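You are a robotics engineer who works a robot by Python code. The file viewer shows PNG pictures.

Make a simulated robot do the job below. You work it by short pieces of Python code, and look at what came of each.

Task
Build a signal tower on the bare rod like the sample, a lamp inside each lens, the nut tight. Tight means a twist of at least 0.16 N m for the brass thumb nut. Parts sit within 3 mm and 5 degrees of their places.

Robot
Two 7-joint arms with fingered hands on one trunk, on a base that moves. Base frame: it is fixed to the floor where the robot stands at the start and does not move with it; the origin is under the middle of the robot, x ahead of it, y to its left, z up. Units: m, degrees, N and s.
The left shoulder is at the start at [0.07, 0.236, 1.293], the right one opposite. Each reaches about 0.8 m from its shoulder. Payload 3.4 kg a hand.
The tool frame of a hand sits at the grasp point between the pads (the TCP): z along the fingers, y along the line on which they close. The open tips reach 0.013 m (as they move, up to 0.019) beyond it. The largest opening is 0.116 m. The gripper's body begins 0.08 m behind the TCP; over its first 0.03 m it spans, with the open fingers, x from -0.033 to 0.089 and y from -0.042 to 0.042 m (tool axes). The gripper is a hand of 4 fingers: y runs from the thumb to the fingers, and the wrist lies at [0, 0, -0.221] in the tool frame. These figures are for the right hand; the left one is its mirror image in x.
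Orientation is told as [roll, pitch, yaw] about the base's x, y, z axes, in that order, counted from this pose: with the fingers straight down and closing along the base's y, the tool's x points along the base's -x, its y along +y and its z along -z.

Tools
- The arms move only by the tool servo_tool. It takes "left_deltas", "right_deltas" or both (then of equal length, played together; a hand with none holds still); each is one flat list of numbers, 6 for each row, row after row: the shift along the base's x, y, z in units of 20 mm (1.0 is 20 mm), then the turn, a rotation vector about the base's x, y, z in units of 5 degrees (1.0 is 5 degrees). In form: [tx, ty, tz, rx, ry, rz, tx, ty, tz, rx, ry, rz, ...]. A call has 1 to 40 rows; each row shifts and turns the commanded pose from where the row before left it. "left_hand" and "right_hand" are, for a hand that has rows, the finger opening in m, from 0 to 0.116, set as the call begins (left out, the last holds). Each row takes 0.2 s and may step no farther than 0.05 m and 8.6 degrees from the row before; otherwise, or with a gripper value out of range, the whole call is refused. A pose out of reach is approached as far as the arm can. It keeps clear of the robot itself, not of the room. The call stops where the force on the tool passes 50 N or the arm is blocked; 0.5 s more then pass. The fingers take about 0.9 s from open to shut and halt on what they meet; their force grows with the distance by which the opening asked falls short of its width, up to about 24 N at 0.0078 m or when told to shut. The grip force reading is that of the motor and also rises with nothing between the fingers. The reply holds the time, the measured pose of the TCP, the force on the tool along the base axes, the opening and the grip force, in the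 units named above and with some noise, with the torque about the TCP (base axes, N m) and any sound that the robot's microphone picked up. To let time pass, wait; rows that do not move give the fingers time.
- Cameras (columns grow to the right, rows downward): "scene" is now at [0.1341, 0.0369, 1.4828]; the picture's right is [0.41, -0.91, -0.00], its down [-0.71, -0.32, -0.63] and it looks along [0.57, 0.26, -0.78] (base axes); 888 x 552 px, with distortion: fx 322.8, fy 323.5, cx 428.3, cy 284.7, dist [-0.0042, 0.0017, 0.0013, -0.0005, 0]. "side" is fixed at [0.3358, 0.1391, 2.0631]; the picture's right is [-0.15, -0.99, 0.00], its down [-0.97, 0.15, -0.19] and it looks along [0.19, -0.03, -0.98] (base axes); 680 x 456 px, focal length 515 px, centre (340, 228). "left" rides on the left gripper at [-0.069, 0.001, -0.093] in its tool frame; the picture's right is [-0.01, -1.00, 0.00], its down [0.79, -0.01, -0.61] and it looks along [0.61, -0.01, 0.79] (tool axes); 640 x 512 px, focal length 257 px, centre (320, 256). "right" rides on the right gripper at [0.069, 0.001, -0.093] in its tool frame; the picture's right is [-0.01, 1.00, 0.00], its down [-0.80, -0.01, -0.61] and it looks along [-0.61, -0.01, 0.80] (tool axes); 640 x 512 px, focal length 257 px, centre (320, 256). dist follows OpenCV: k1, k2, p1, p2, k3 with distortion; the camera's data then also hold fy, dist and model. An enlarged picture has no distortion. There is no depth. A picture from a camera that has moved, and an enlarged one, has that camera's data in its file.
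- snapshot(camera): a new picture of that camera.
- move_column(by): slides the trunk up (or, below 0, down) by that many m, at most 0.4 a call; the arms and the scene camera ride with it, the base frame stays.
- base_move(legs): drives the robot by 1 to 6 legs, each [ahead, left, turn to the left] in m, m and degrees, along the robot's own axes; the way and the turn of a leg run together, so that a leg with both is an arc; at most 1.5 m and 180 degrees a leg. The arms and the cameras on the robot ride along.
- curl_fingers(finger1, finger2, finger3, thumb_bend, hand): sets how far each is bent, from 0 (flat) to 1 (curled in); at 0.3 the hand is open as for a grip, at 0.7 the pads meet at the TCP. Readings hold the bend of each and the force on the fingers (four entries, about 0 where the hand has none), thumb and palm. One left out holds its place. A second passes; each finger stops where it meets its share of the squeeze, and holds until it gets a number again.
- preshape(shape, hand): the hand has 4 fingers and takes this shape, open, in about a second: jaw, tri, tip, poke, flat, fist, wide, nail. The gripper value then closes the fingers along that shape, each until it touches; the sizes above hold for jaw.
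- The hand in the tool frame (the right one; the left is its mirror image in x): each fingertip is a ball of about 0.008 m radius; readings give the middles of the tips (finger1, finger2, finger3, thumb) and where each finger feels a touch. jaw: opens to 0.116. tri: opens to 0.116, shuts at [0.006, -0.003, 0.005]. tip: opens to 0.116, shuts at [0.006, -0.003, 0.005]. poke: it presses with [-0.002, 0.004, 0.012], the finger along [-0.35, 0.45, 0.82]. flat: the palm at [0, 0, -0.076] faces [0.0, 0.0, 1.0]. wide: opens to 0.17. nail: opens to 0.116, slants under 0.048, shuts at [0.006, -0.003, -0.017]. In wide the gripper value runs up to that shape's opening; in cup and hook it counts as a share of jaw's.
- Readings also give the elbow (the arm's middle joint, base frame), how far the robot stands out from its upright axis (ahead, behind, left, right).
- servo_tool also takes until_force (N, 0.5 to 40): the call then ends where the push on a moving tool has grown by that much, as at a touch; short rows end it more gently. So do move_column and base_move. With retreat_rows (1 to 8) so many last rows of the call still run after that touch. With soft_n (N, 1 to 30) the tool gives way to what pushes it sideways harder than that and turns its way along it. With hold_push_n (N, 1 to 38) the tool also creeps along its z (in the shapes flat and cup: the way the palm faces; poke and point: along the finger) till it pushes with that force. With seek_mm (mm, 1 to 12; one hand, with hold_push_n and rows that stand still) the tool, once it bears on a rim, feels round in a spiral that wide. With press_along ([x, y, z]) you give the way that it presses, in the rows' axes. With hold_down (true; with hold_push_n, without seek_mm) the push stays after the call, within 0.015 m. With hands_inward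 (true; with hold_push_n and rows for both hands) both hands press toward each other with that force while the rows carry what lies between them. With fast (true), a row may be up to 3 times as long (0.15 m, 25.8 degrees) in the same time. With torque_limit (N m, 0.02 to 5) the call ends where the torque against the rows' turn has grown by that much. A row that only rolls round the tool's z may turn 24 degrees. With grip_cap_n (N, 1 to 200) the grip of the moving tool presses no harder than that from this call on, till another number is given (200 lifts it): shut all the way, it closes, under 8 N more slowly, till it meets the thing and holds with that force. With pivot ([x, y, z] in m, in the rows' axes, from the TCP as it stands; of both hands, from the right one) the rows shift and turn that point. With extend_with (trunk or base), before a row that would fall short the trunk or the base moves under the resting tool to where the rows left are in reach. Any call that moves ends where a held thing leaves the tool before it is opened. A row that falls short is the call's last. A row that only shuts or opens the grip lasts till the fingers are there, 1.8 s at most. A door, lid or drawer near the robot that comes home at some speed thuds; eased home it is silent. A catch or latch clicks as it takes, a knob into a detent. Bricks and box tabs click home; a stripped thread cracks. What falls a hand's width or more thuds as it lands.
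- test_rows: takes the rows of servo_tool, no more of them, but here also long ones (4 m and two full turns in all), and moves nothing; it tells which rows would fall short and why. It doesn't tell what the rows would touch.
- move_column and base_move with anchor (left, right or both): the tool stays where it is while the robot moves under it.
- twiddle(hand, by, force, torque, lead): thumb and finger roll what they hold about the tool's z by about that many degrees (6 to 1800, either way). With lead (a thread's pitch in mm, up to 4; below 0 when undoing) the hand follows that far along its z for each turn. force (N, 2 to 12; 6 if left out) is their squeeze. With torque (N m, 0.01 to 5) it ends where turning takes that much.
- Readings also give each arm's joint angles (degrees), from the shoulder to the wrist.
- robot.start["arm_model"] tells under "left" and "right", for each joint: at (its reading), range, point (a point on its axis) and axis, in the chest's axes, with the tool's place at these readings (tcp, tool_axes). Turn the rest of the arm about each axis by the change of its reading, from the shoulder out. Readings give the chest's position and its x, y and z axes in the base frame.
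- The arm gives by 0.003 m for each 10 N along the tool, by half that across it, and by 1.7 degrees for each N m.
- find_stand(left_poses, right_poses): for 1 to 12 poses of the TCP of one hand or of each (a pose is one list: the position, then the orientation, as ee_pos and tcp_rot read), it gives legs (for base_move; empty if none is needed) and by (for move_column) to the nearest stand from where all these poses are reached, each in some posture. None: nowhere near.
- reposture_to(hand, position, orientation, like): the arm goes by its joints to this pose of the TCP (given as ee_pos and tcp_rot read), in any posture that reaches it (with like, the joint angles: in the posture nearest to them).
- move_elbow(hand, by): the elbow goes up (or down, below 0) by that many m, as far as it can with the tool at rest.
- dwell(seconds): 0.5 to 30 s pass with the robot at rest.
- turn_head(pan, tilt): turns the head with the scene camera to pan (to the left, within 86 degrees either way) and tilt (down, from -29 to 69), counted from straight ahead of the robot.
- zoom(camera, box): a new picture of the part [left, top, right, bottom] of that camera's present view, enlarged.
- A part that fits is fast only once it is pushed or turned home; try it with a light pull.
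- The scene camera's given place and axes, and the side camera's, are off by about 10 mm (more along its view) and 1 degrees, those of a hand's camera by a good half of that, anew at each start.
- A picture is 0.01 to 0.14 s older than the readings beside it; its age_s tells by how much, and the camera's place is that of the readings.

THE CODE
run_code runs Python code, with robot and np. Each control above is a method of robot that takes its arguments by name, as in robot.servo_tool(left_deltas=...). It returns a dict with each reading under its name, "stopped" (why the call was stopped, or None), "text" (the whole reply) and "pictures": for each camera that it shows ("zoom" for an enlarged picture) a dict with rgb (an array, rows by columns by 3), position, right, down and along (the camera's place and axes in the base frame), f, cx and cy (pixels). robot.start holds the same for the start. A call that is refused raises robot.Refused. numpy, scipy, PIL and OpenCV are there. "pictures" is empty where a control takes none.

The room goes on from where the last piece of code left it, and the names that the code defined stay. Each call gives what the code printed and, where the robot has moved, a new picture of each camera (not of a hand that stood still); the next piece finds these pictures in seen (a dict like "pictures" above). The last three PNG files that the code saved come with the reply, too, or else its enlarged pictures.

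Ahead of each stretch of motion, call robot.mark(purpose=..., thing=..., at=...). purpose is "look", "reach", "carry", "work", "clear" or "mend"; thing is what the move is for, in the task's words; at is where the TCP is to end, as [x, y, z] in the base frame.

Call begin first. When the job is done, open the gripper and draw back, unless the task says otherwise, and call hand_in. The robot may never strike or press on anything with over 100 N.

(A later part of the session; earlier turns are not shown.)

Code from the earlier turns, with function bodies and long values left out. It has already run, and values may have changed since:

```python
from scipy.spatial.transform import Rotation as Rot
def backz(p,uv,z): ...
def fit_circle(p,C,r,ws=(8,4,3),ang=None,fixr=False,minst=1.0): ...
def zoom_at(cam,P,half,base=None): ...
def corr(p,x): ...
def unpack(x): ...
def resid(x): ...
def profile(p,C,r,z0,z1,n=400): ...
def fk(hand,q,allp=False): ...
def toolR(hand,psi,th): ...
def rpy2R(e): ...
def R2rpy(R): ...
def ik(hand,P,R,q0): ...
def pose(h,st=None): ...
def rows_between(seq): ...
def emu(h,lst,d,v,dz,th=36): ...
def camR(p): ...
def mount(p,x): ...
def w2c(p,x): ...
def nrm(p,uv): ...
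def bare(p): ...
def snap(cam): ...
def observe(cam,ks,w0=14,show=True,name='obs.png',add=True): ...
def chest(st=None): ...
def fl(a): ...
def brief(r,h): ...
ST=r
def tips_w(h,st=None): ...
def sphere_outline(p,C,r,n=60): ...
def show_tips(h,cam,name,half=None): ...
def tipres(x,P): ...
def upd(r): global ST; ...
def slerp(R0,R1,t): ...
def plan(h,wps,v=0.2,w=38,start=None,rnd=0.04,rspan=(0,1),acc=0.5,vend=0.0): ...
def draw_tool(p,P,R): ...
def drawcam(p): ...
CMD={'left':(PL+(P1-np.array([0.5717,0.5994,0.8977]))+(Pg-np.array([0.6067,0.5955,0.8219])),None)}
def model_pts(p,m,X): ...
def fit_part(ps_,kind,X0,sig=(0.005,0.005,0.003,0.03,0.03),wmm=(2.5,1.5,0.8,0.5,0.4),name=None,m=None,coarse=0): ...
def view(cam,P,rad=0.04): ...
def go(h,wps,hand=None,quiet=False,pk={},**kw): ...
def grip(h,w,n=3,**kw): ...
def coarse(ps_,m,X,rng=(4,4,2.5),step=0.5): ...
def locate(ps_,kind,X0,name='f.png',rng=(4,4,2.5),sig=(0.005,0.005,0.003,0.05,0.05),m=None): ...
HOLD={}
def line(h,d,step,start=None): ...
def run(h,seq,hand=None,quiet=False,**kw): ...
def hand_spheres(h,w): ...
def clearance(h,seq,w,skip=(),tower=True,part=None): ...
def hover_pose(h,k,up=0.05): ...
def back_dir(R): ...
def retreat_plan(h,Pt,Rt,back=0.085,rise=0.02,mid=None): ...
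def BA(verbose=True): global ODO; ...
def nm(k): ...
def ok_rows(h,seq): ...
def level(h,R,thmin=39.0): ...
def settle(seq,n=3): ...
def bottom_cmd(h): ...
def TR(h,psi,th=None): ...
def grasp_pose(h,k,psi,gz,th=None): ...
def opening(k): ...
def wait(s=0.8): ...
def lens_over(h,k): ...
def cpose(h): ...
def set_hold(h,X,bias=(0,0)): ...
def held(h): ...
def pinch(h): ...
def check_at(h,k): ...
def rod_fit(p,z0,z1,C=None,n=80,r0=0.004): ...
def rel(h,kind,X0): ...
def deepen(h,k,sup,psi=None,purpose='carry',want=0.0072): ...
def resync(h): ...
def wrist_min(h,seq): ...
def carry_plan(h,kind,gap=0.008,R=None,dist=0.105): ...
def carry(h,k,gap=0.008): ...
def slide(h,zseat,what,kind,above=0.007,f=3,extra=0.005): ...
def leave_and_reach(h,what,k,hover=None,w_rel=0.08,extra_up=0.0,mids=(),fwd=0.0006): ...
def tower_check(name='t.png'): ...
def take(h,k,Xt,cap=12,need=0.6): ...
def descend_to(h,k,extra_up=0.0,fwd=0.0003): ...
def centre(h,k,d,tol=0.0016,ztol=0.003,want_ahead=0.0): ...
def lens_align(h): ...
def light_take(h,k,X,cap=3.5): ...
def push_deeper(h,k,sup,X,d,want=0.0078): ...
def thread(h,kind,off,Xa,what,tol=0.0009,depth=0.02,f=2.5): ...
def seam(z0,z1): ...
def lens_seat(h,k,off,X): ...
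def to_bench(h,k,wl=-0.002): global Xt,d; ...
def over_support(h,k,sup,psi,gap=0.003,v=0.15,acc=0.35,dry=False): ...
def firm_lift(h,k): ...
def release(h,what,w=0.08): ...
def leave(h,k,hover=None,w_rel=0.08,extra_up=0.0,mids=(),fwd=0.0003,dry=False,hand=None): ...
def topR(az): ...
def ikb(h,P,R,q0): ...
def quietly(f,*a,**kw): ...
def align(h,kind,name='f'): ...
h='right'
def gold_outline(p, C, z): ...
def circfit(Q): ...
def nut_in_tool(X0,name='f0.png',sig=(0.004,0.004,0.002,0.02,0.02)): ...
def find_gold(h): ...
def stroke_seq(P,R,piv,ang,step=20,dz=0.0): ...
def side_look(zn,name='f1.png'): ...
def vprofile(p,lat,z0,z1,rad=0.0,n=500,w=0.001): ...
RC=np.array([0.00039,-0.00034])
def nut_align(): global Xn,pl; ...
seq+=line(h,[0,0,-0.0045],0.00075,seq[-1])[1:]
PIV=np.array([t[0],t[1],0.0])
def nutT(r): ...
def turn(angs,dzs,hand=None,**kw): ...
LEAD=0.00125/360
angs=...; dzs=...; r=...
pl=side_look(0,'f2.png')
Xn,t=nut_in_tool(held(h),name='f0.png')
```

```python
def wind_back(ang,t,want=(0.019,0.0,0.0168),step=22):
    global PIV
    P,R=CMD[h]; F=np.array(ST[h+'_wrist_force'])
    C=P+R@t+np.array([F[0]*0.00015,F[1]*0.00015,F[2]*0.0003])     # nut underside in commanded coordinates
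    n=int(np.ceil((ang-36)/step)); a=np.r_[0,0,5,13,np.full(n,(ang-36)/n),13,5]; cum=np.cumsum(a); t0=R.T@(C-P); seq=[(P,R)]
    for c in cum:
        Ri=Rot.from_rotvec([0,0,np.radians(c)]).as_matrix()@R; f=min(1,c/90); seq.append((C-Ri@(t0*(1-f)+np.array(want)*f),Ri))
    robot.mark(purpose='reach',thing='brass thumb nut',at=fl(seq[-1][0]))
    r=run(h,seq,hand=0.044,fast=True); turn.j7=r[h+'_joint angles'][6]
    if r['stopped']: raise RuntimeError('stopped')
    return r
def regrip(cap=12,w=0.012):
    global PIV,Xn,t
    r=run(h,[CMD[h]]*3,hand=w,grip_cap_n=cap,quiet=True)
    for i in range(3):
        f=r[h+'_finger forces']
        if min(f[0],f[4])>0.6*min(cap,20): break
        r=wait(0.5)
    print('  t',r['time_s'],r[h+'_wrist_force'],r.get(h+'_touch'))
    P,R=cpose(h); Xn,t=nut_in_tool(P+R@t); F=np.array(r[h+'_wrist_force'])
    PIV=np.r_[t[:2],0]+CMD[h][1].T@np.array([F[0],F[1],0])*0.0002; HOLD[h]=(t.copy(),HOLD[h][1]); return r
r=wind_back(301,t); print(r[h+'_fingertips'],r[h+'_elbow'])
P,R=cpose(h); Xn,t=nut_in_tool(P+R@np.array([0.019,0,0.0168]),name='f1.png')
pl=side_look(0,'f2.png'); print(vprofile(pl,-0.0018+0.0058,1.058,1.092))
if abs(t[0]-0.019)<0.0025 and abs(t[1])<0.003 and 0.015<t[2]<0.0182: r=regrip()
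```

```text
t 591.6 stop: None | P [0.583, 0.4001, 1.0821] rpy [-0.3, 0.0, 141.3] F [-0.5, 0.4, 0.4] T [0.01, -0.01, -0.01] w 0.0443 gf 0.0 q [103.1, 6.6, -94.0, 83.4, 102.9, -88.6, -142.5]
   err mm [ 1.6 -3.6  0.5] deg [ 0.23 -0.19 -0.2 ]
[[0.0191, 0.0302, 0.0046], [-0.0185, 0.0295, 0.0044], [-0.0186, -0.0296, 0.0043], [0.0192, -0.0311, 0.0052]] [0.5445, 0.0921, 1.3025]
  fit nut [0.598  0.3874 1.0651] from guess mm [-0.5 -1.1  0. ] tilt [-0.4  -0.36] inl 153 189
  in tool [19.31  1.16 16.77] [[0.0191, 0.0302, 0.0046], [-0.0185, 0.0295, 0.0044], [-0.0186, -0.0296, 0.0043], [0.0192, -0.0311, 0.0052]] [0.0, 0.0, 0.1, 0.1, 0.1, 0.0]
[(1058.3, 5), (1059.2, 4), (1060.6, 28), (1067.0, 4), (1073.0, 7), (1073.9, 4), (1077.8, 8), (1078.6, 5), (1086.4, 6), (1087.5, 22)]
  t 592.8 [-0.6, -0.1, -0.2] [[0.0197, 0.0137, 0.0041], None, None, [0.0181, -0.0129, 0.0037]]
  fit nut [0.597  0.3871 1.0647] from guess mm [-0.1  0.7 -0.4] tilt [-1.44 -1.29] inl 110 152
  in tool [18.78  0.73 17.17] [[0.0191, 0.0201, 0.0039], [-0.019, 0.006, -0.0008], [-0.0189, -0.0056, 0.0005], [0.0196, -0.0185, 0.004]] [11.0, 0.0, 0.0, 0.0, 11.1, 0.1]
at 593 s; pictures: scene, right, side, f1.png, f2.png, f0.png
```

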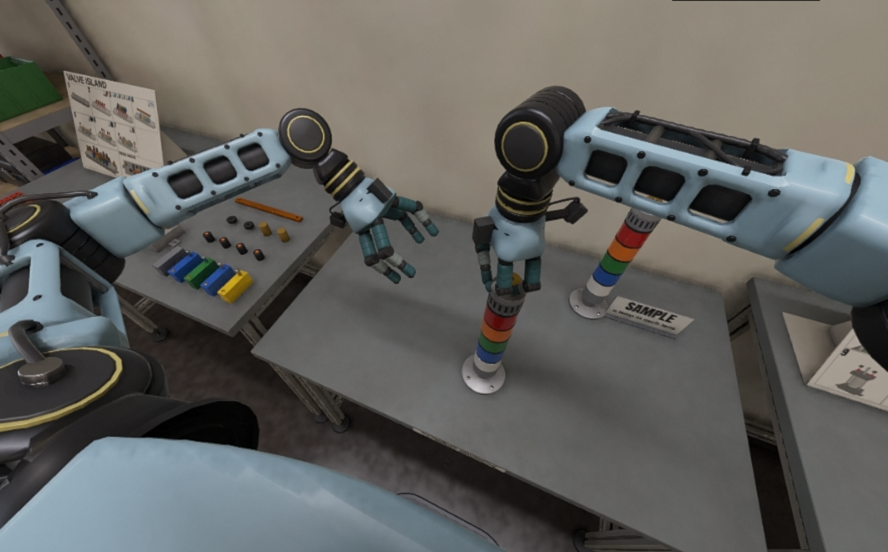

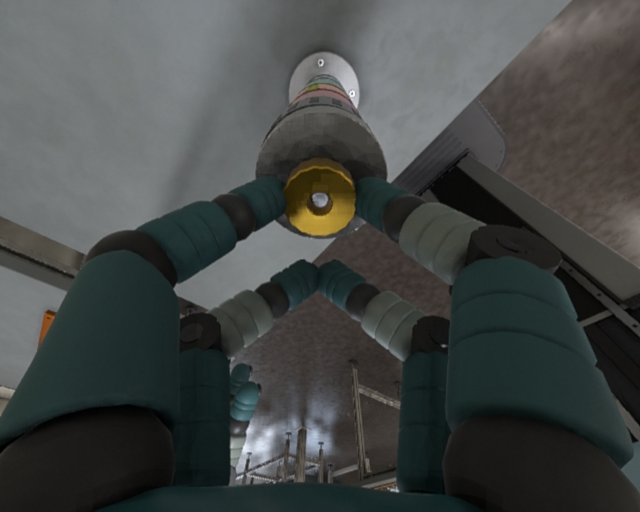

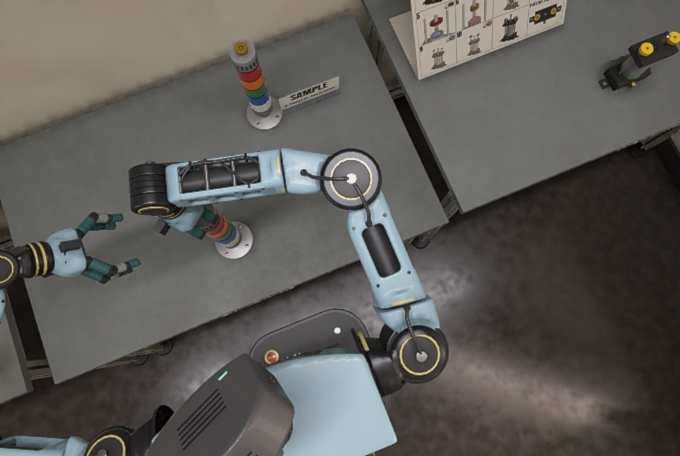

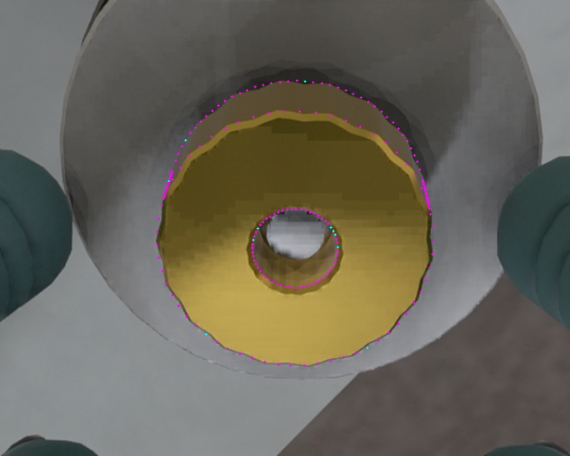

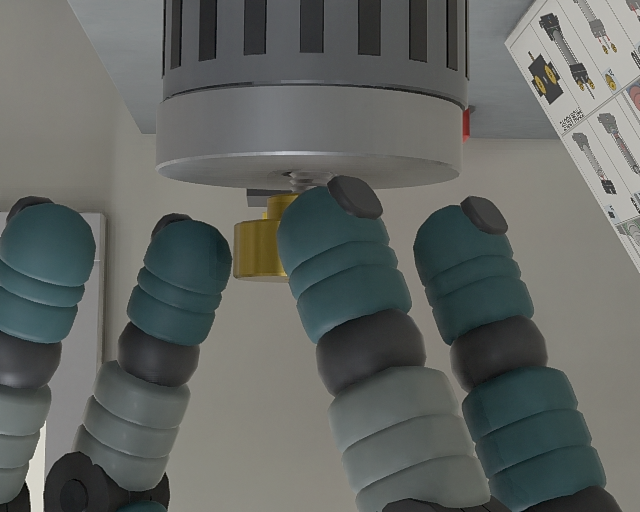

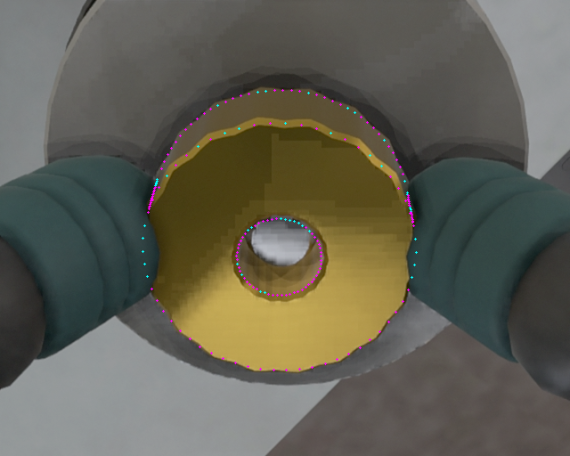

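```python
robot.mark(purpose='work',thing='brass thumb nut',at=fl(CMD[h][0]))
angs=[4,9]+[13.7]*20+[9,4]; dzs=[-a*LEAD for a in angs]; dzs[0]-=0.0002; print(sum(angs),PIV)
r=turn(angs,dzs,torque_limit=0.25,fast=True)
print(r.get("right joints allow a turn about the tool's z of"),r[h+'_elbow'])
pl=side_look(0,'f2.png'); Xn,t=nut_in_tool(held(h),name='f0.png'); print(vprofile(pl,-0.0018+0.0058,1.058,1.092))
```

```text
300.0 [ 1.87015311e-02  8.21140864e-04 -1.16151801e-20]
t 598.1 stop: None | P [0.5789, 0.3816, 1.0806] rpy [-0.2, -0.5, -158.5] F [-0.1, -0.1, 0.4] T [-0.03, 0.02, 0.03] w 0.0204 gf 11.8 q [127.4, 2.2, -121.6, 87.8, 132.6, -68.1, 147.0]
   err [ 1.1 -3.7  0.3] nut torque 0.031 [11.1, 0.0, 0.0, 0.0, 11.5, 0.0]
[40.0, -330.0] [0.501, 0.1009, 1.3992]
  fit nut [0.5969 0.3885 1.064 ] from guess mm [0.2 0.  0.3] tilt [-0.02 -0.11] inl 135 165
  in tool [18.99  0.8  16.9 ] [[0.0186, 0.0196, 0.0042], [-0.019, 0.006, -0.0008], [-0.0189, -0.0056, 0.0005], [0.0181, -0.0175, 0.0048]] [11.1, 0.0, 0.0, 0.0, 11.5, 0.0]
[(1058.7, 5), (1059.7, 7), (1060.4, 5), (1062.3, 4), (1063.2, 28), (1063.7, 19), (1064.7, 14), (1067.5, 9), (1068.1, 9), (1077.4, 4), (1078.0, 11), (1079.2, 7), (1082.2, 4), (1084.0, 4), (1086.8, 4), (1089.6, 5)]
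at 598 s; pictures: scene, right, side, f2.png, f0.png
```

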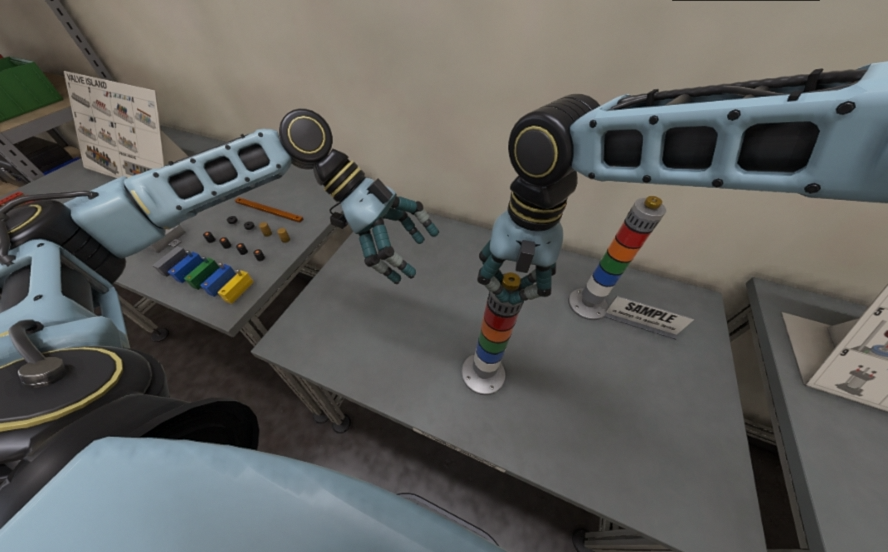

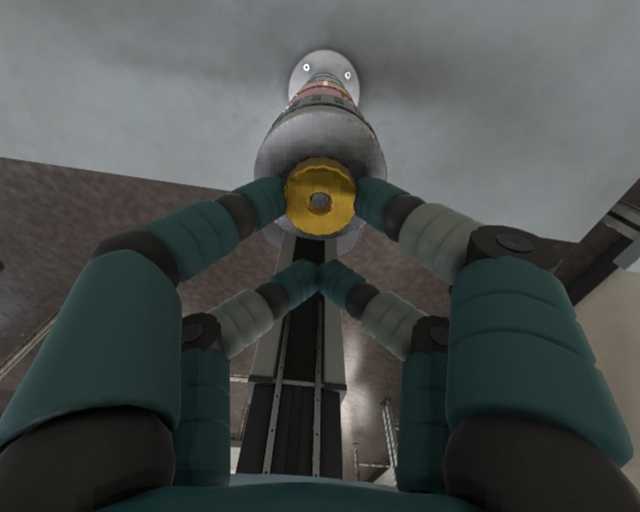

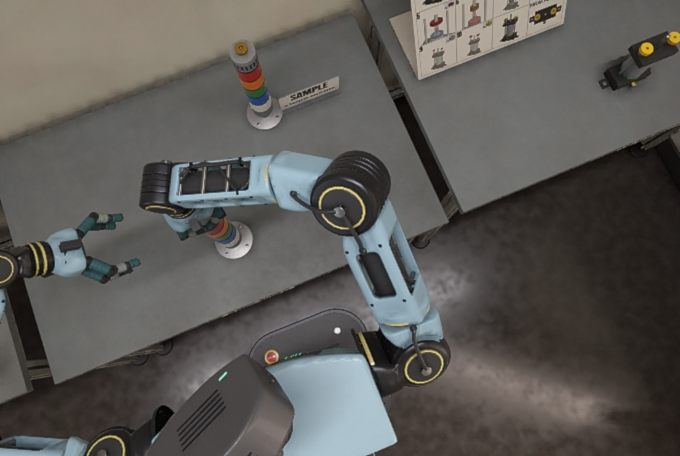

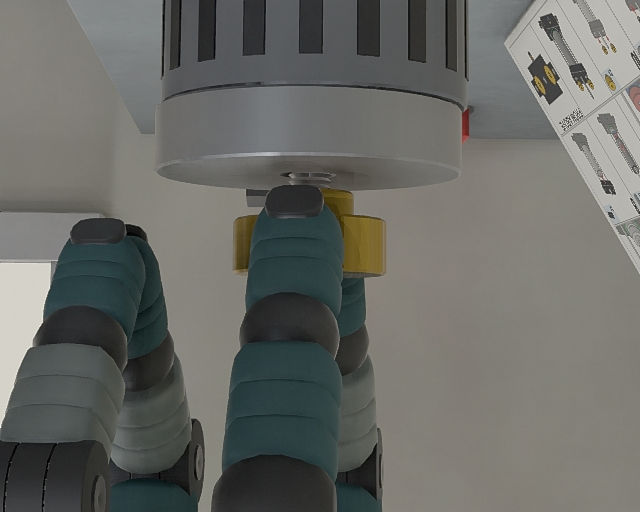

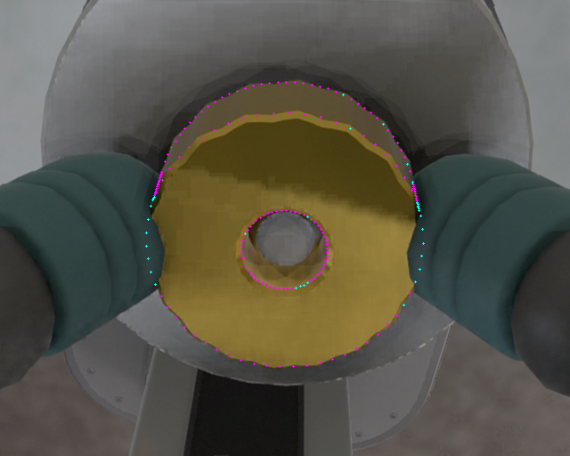

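```python
def nut_gap(zg):
    global pl
    pl=side_look(0,'f2.png')
    Xl=quietly(locate,[pl],'cap',np.array([0.5946,0.3876,1.0486]),name=None,rng=(2,2,1.5),sig=(0.005,0.001,0.003,0.003,0.003))
    X0=np.r_[Xl[:2]+RC,Xl[2]+0.012+zg]
    Xm=quietly(locate,[pl],'nut',X0,name='f1.png',rng=(0.4,0.4,1.5),sig=(0.0005,0.0005,0.003,0.005,0.005),m={'r':0.01382,'z':(0.0055,0.0145),'top':[]})
    g=Xm[2]-Xl[2]-0.012; print('  gap %.2f'%(g*1000),'cap',Xl[:3].round(4)); return g
g=nut_gap(0.003)
def next_grip(ang,want=(0.019,0.0,0.0168),cap=12,w=0.012):
    global Xn,t
    r=wind_back(ang,t,want)
    P,R=cpose(h); Xn,t=nut_in_tool(P+R@np.array(want),name='f0.png')
    if not(abs(t[0]-0.019)<0.0025 and abs(t[1])<0.003 and 0.015<t[2]<0.0185): raise RuntimeError('off')
    return regrip(cap,w)
if g>0.0018:
    r=next_grip(300)
    robot.mark(purpose='work',thing='brass thumb nut',at=fl(CMD[h][0]))
    angs=[4,9]+[13.7]*20+[9,4]; dzs=[-a*LEAD for a in angs]
    r=turn(angs,dzs,torque_limit=0.2,fast=True)
    Xn,t=nut_in_tool(held(h),name='f0.png'); g=nut_gap(g-0.001)
```

```text
Traceback (most recent call last):
  File "code119", line 3, in quietly
    with contextlib.redirect_stdout(io.StringIO()): return f(*a,**kw)
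                                                           ~^^^^^^^^^
  File "code27", line 17, in locate
    m=m or MODEL[kind]; Xc=coarse(ps_,m,np.array(X0,float),rng)
                           ~~~~~~^^^^^^^^^^^^^^^^^^^^^^^^^^^^^^
  File "code27", line 10, in coarse
    Pn,Tn=model_pts(p,m,X); uv0=proj(p,Pn); tg=proj(p,Pn+1e-4*Tn)-uv0; tg/=np.linalg.norm(tg,axis=1)[:,None]; nr=np.c_[tg[:,1],-tg[:,0]]
          ~~~~~~~~~^^^^^^^
  File "code24", line 22, in model_pts
    if o[2]>z1: arc(r,z1,full if m['top'][0][1]-z1<0.001 else a0+np.linspace(-b,b,44)*1.15)
                                 ~~~~~~~~^^^
IndexError: list index out of range
at 598 s; pictures: f2.png
```

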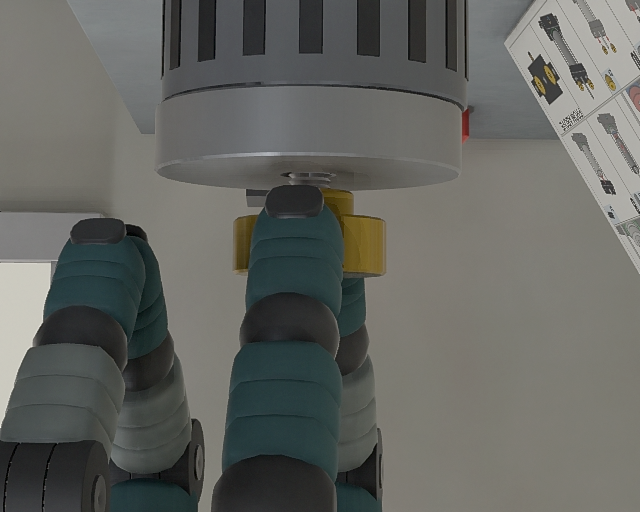

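```python
def nut_gap(zg):
    global pl
    pl=side_look(0,'f2.png')
    Xl=quietly(locate,[pl],'cap',np.array([0.5946,0.3876,1.0486]),name=None,rng=(2,2,1.5),sig=(0.005,0.001,0.003,0.003,0.003))
    X0=np.r_[Xl[:2]+RC,Xl[2]+0.012+zg]
    Xm=quietly(locate,[pl],'nut',X0,name='f1.png',rng=(0.4,0.4,1.5),sig=(0.0005,0.0005,0.003,0.005,0.005))
    g=Xm[2]-Xl[2]-0.012; print('  gap %.2f'%(g*1000),'cap',Xl[:3].round(4)); return g
g=nut_gap(0.003)
def next_grip(ang,want=(0.019,0.0,0.0168),cap=12,w=0.012):
    global Xn,t
    r=wind_back(ang,t,want)
    P,R=cpose(h); Xn,t=nut_in_tool(P+R@np.array(want),name='f0.png')
    if not(abs(t[0]-0.019)<0.0025 and abs(t[1])<0.003 and 0.015<t[2]<0.0185): raise RuntimeError('off')
    return regrip(cap,w)
if g>0.0018:
    r=next_grip(300)
    robot.mark(purpose='work',thing='brass thumb nut',at=fl(CMD[h][0]))
    angs=[4,9]+[13.7]*20+[9,4]; dzs=[-a*LEAD for a in angs]
    r=turn(angs,dzs,torque_limit=0.2,fast=True)
    Xn,t=nut_in_tool(held(h),name='f0.png'); g=nut_gap(g-0.001)
```

```text
gap 2.64 cap [0.5943 0.3882 1.0488]
t 603.1 stop: None | P [0.582, 0.3992, 1.0825] rpy [-0.3, 0.0, 141.3] F [1.0, -0.2, 0.2] T [0.0, 0.0, -0.05] w 0.0445 gf 0.1 q [102.6, 6.6, -93.7, 83.5, 102.4, -88.8, -142.3]
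   err mm [ 1.1 -4.2  2.1] deg [ 0.23 -0.19 -0.2 ]
  fit nut [0.598  0.3877 1.0636] from guess mm [-0.3  0.2 -1.7] tilt [-0.3  -0.14] inl 163 188
  in tool [18.66  0.   18.54] [[0.0185, 0.0304, 0.0042], [-0.0188, 0.0301, 0.0054], [-0.0195, -0.0302, 0.0052], [0.0176, -0.0305, 0.0033]] [0.0, 0.1, 0.1, 0.1, 0.0, 0.0]
Traceback (most recent call last):
  File "code164", line 16, in <module>
    r=next_grip(300)
  File "code164", line 13, in next_grip
    if not(abs(t[0]-0.019)<0.0025 and abs(t[1])<0.003 and 0.015<t[2]<0.0185): raise RuntimeError('off')
                                                                              ^^^^^^^^^^^^^^^^^^^^^^^^^
RuntimeError: off
at 603 s; pictures: scene, right, side, f2.png, f1.png, f0.png
```

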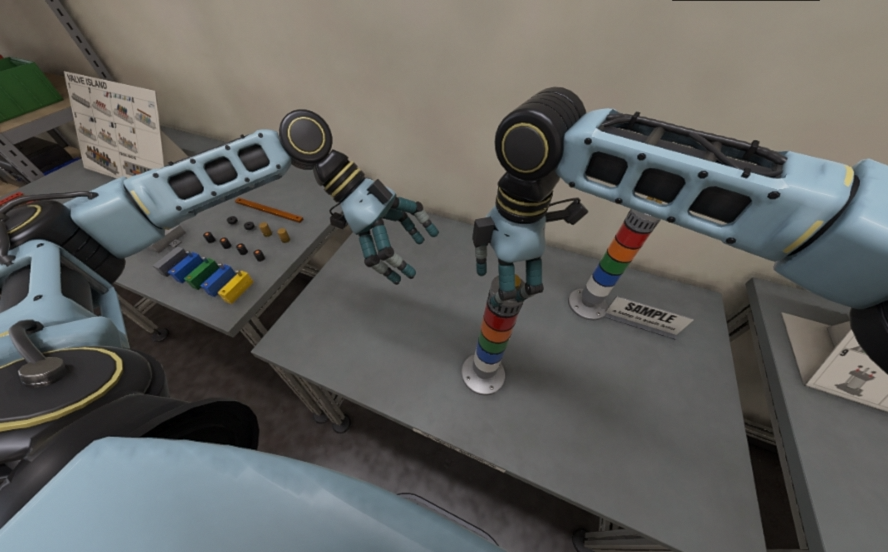

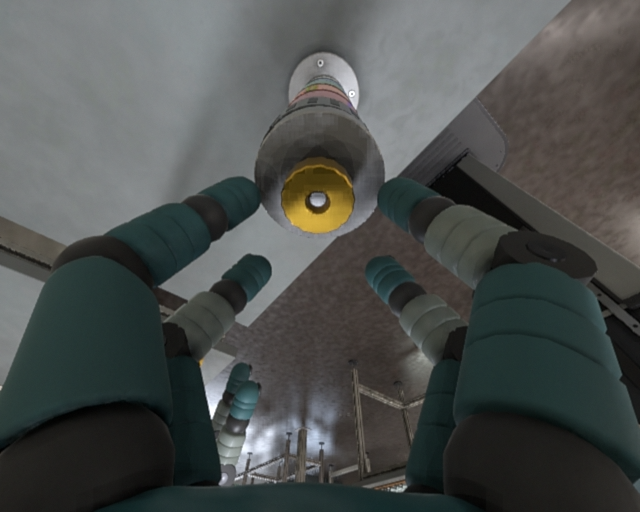

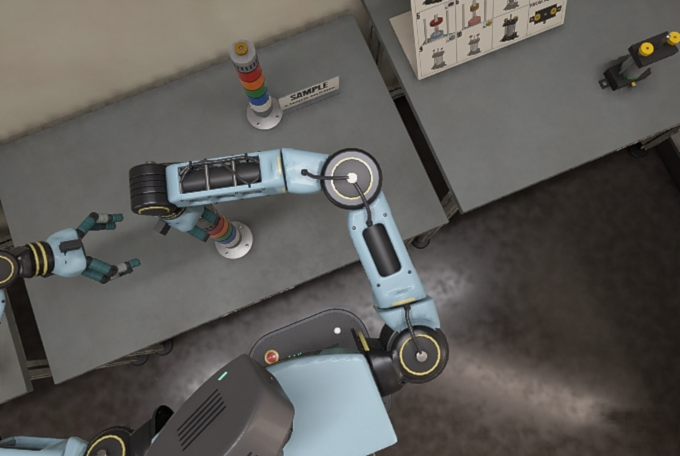

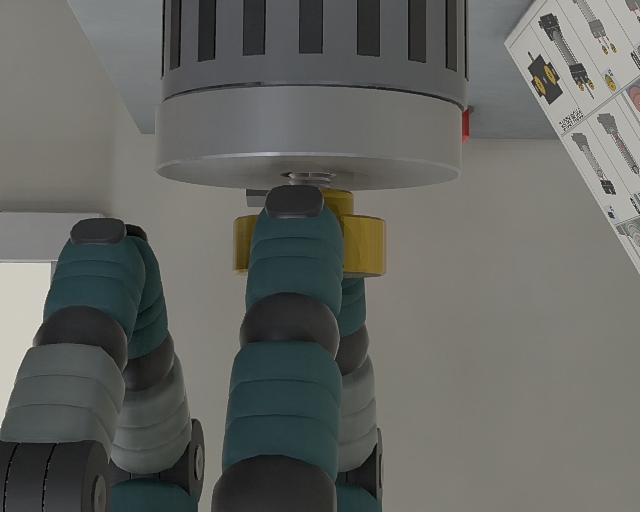

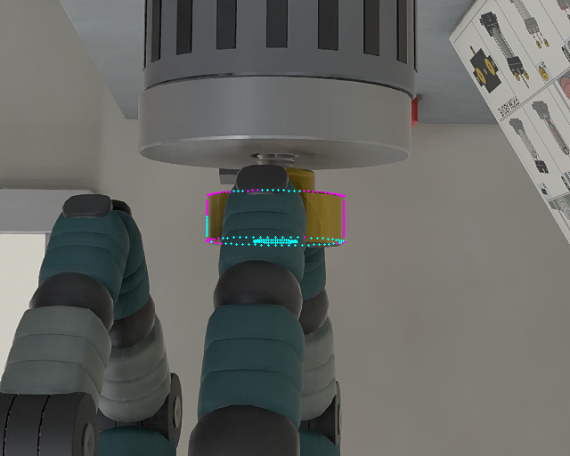

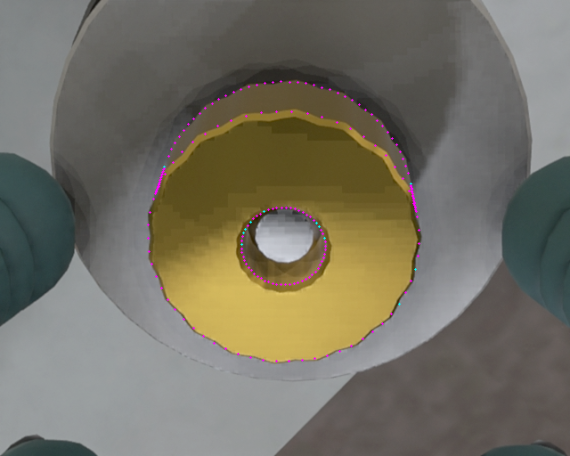

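```python
def regrip(cap=12,w=0.012,zwant=0.017):
    global PIV,Xn,t
    dz=zwant-t[2]; dz=dz if abs(dz)>0.0007 else 0.0
    robot.mark(purpose='reach',thing='brass thumb nut',at=fl(CMD[h][0]+[0,0,dz]))
    if dz: run(h,line(h,[0,0,dz],0.003),quiet=True); t=t+[0,0,dz]
    r=run(h,[CMD[h]]*3,hand=w,grip_cap_n=cap,quiet=True)
    for i in range(3):
        f=r[h+'_finger forces']
        if min(f[0],f[4])>0.6*min(cap,20): break
        r=wait(0.5)
    print('  t',r['time_s'],r[h+'_wrist_force'],r.get(h+'_touch'))
    P,R=cpose(h); Xn,t=nut_in_tool(P+R@t); F=np.array(r[h+'_wrist_force'])
    PIV=np.r_[t[:2],0]+CMD[h][1].T@np.array([F[0],F[1],0])*0.0002; HOLD[h]=(t.copy(),HOLD[h][1]); return r
r=regrip()
robot.mark(purpose='work',thing='brass thumb nut',at=fl(CMD[h][0]))
angs=[4,9]+[13.7]*20+[9,4]; dzs=[-a*LEAD for a in angs]
r=turn(angs,dzs,torque_limit=0.2,fast=True)
Xn,t=nut_in_tool(held(h),name='f0.png'); g=nut_gap(g-0.001)
```

```text
t 606.8 [-0.1, 0.4, 0.4] [[0.0185, 0.0155, 0.0046], None, None, [0.0178, -0.0132, 0.0052]]
  fit nut [0.5979 0.3883 1.0639] from guess mm [-0.5 -0.7 -0.1] tilt [-0.13 -0.3 ] inl 153 183
  in tool [18.7   0.89 17.09] [[0.0189, 0.0195, 0.0047], [-0.0193, 0.0096, 0.0024], [-0.0193, -0.0097, 0.0021], [0.0184, -0.0187, 0.0051]] [6.0, 0.0, 0.1, 0.1, 6.0, 0.0]
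t 612.3 stop: None | P [0.5794, 0.3823, 1.0809] rpy [-0.3, -0.4, -158.7] F [0.0, 2.4, 0.3] T [0.01, 0.06, 0.05] w 0.0196 gf 12.3 q [127.0, 2.7, -121.1, 88.2, 131.7, -68.3, 147.7]
   err [ 2.1 -2.7  3.1] nut torque 0.008 [10.9, 0.0, 0.0, 0.0, 12.3, 0.0]
  fit nut [0.5964 0.3884 1.0624] from guess mm [ 0.5  0.5 -0.1] tilt [ 0.41 -0.03] inl 132 166
  in tool [19.35  0.58 17.15] [[0.019, 0.0193, 0.0037], [-0.0191, 0.0061, -0.0003], [-0.0183, -0.0059, -0.0001], [0.0177, -0.018, 0.0042]] [10.9, 0.0, 0.0, 0.0, 12.3, 0.0]
  gap 1.55 cap [0.5947 0.3872 1.0485]
at 612 s; pictures: scene, right, side, f0.png, f2.png, f1.png
```

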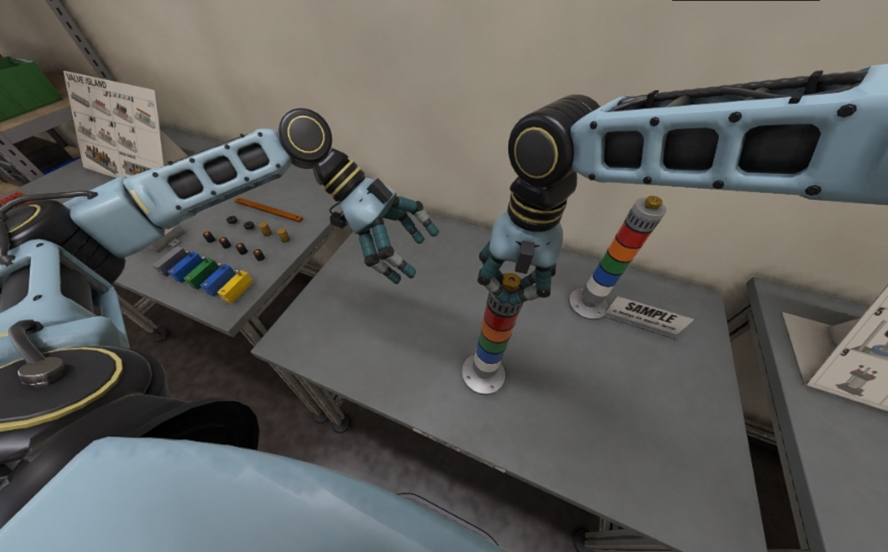

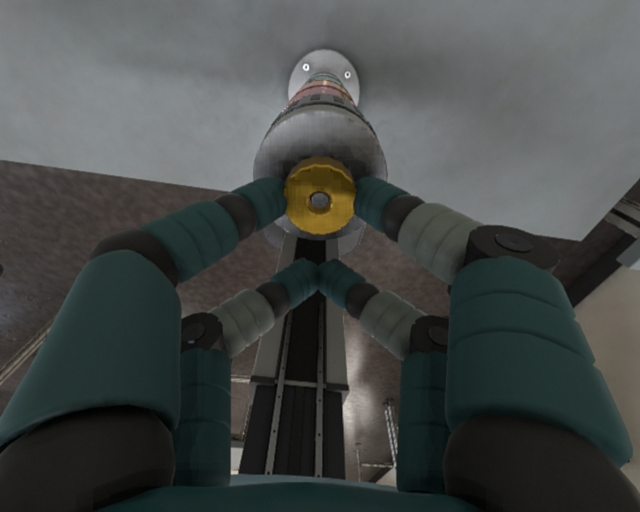

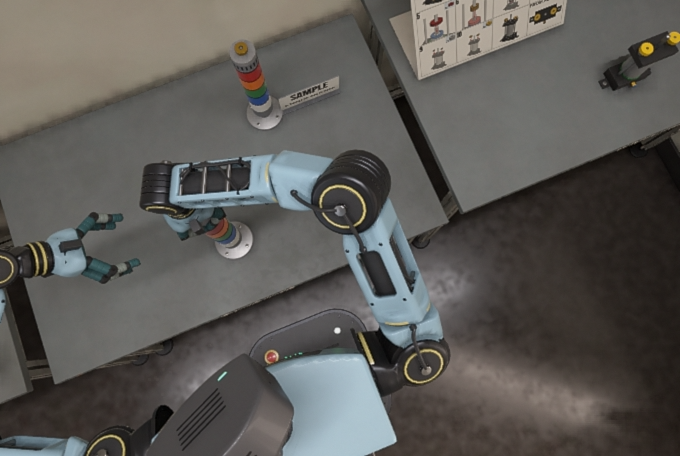

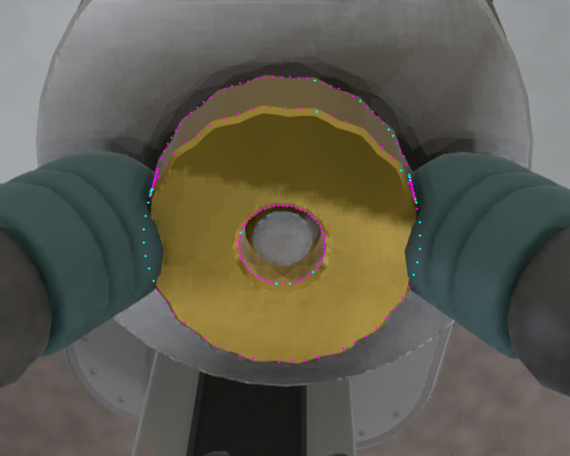

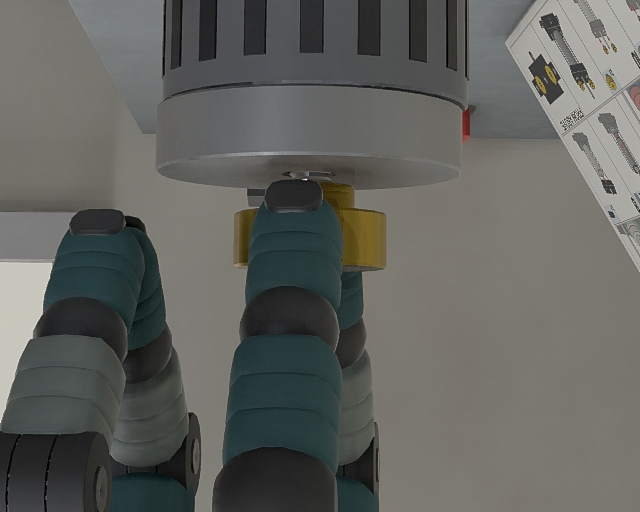

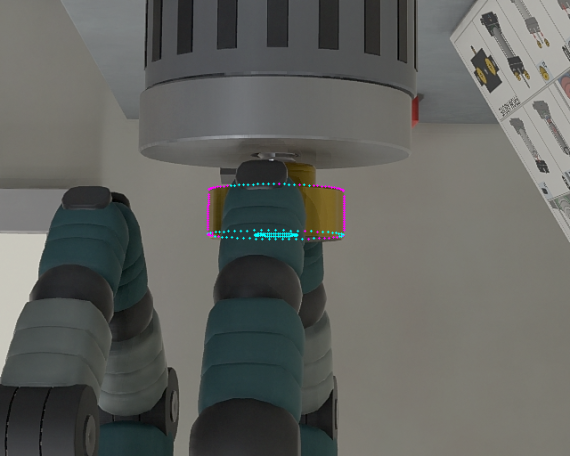

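```python
def next_grip(ang,want=(0.019,0.0005,0.017),cap=12,w=0.012):
    global Xn,t
    r=wind_back(ang,t,want)
    P,R=cpose(h); Xn,t=nut_in_tool(P+R@np.array(want),name='f0.png')
    if not(abs(t[0]-0.019)<0.0025 and abs(t[1])<0.003 and 0.014<t[2]<0.020): raise RuntimeError('off')
    return regrip(cap,w,want[2])
r=next_grip(300)
robot.mark(purpose='work',thing='brass thumb nut',at=fl(CMD[h][0]))
angs=[4,9]+[13.7]*20+[9,4]; dzs=[-a*LEAD for a in angs]
r=turn(angs,dzs,torque_limit=0.16,fast=True)
Xn,t=nut_in_tool(held(h),name='f0.png'); g=nut_gap(g-0.001); print(r.get(h+'_touch'))
```

```text
t 617.2 stop: None | P [0.5816, 0.4008, 1.081] rpy [-0.3, 0.0, 141.4] F [-0.1, -0.4, 0.2] T [0.02, 0.03, 0.02] w 0.0442 gf 0.1 q [102.4, 6.5, -93.7, 83.6, 102.2, -88.8, -142.1]
   err mm [ 0.6 -3.4  3.3] deg [ 0.23 -0.19 -0.1 ]
  fit nut [0.5977 0.387  1.0625] from guess mm [ 0.8 -0.4 -0.9] tilt [-0.41 -0.18] inl 142 186
  in tool [19.87  0.28 17.89] [[0.019, 0.0303, 0.005], [-0.0195, 0.0294, 0.0036], [-0.0189, -0.0303, 0.0042], [0.018, -0.0302, 0.0037]] [0.0, 0.1, 0.1, 0.1, 0.0, 0.0]
  t 620.7 [-0.6, 0.9, -0.8] [[0.0198, 0.0136, 0.0049], None, None, [0.019, -0.0136, 0.0053]]
  fit nut [0.5978 0.3872 1.063 ] from guess mm [ 0.  -0.2 -0.4] tilt [ 0.07 -0.56] inl 142 176
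  in tool [20.04  0.44 17.41] [[0.019, 0.02, 0.0054], [-0.0185, 0.0089, 0.0011], [-0.0193, -0.0087, 0.0018], [0.0177, -0.0178, 0.0045]] [6.4, 0.0, 0.0, 0.1, 7.1, 0.1]
t 626.0 stop: None | P [0.5782, 0.3804, 1.0802] rpy [-0.3, -0.5, -158.8] F [-2.8, 1.3, 0.8] T [0.0, 0.01, 0.09] w 0.0208 gf 12.2 q [126.3, 3.2, -120.6, 88.3, 130.8, -68.5, 148.2]
   err [ 0.5 -4.2  4.4] nut torque 0.046 [10.6, 0.0, 0.0, 0.0, 13.1, 0.0]
  fit nut [0.5969 0.3881 1.0628] from guess mm [0.2 0.7 0.6] tilt [ 0.4  -0.24] inl 142 171
  in tool [20.44 -0.15 16.8 ] [[0.0197, 0.0179, 0.004], [-0.0184, 0.0062, 0.0001], [-0.0189, -0.0061, -0.0002], [0.0186, -0.0189, 0.0036]] [10.6, 0.0, 0.0, 0.0, 13.1, 0.0]
  gap 0.95 cap [0.5944 0.3881 1.0487]
[[0.0187, 0.0124, 0.0044], None, None, [0.0175, -0.0141, 0.0038]]
at 626 s; pictures: scene, side, f0.png, f2.png, f1.png
```

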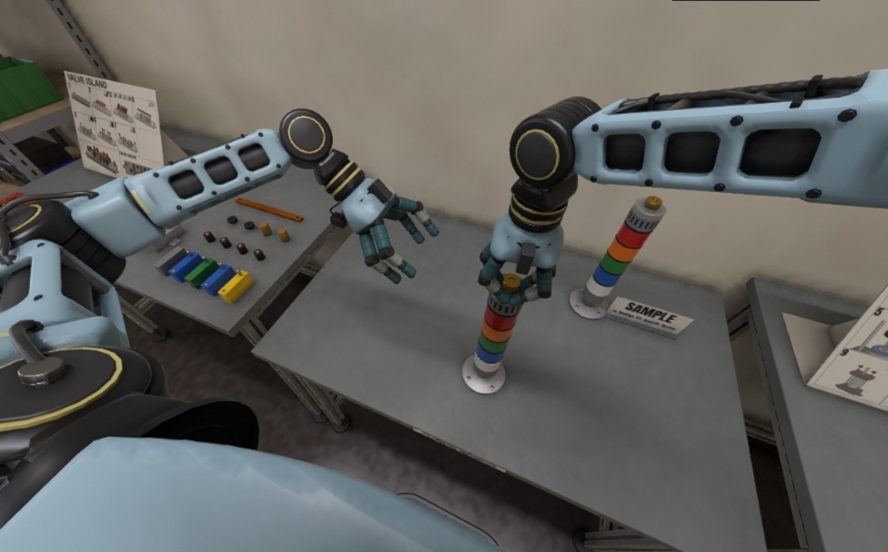

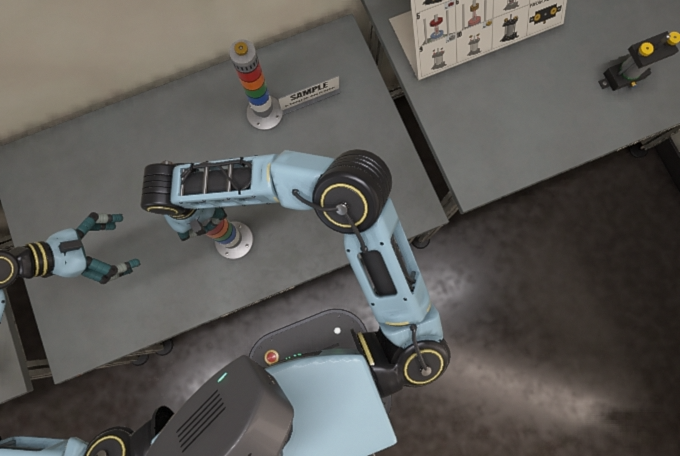

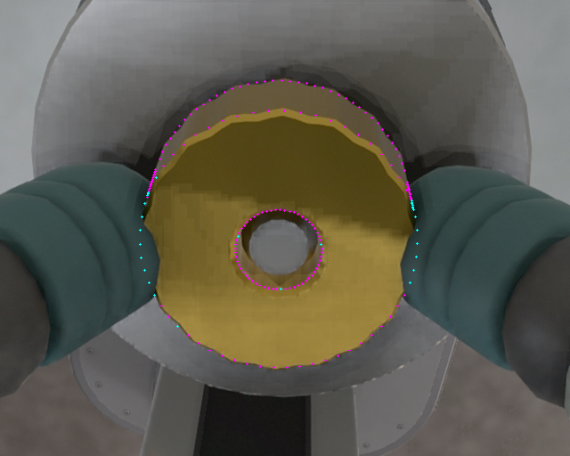

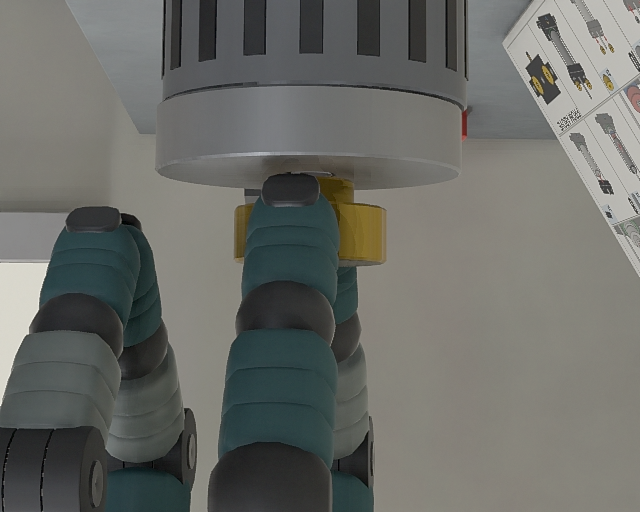

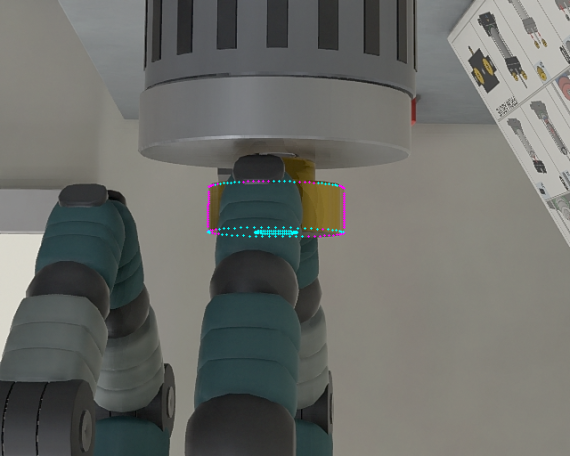

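```python
r=next_grip(300,want=(0.019,0.0005,0.017))
print('nut torque at start %.3f'%nutT(r))
robot.mark(purpose='work',thing='brass thumb nut',at=fl(CMD[h][0]))
angs=[4]+[8.2]*36; dzs=[-a*LEAD*0.8 for a in angs]
r=turn(angs,dzs,torque_limit=0.11)
Xn,t=nut_in_tool(held(h),name='f0.png'); g=nut_gap(0.0003); print(r.get(h+'_touch'))
```

```text
t 631.0 stop: None | P [0.5826, 0.4013, 1.0799] rpy [-0.1, -0.1, 141.3] F [-0.2, -0.3, 0.0] T [0.0, 0.01, 0.01] w 0.0441 gf 0.0 q [102.0, 6.2, -93.4, 83.0, 102.0, -89.1, -142.4]
   err mm [ 1.  -3.4  3.7] deg [ 0.14  0.02 -0.2 ]
  fit nut [0.5981 0.3884 1.0612] from guess mm [ 0.1 -1.5 -1. ] tilt [-0.36 -0.33] inl 173 193
  in tool [20.04  1.61 17.95] [[0.0192, 0.0303, 0.0049], [-0.0191, 0.0294, 0.0052], [-0.0199, -0.0295, 0.0037], [0.0183, -0.0301, 0.0049]] [0.0, 0.0, 0.0, 0.1, 0.1, 0.0]
  t 632.8 [-0.6, -1.0, 0.1] [[0.019, 0.0142, 0.0041], None, None, [0.0186, -0.013, 0.0032]]
  fit nut [0.5975 0.3882 1.0627] from guess mm [-0.3  0.5  0.3] tilt [-0.2  -0.41] inl 159 176
  in tool [19.56  1.41 16.66] [[0.0185, 0.0215, 0.0034], [-0.0194, 0.0065, 0.0], [-0.0189, -0.0063, -0.0004], [0.0186, -0.0181, 0.0028]] [12.0, 0.0, 0.1, 0.0, 10.1, 0.0]
nut torque at start -0.018
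t 640.6 stop: stopped in row 36 (right hand): the torque grew by the amount asked; the commanded pose is now the measured one | P [0.5805, 0.378, 1.0786] rpy [-0.2, -0.6, -141.4] F [0.0, 0.3, -0.1] T [0.0, 0.01, 0.12] w 0.0212 gf 12.1 q [123.5, 5.3, -117.2, 88.5, 126.5, -71.3, 132.6]
   turned 282.9 of 299.19999999999993
   err [ 0.9 -2.2  4.1] nut torque 0.115 [11.2, 0.0, 0.0, 0.1, 11.4, 0.0]
  fit nut [0.5973 0.3892 1.0611] from guess mm [-0.   1.  -0.3] tilt [0.25 0.27] inl 137 170
  in tool [20.14  0.65 16.97] [[0.0188, 0.0188, 0.0031], [-0.0194, 0.0065, 0.0], [-0.0189, -0.0063, -0.0004], [0.0176, -0.0182, 0.0044]] [11.2, 0.0, 0.0, 0.1, 11.4, 0.0]
  gap -0.01 cap [0.5949 0.3868 1.0484]
[[0.0179, 0.0141, 0.0035], None, None, [0.0188, -0.013, 0.004]]
at 641 s; pictures: scene, right, side, f0.png, f2.png, f1.png
```

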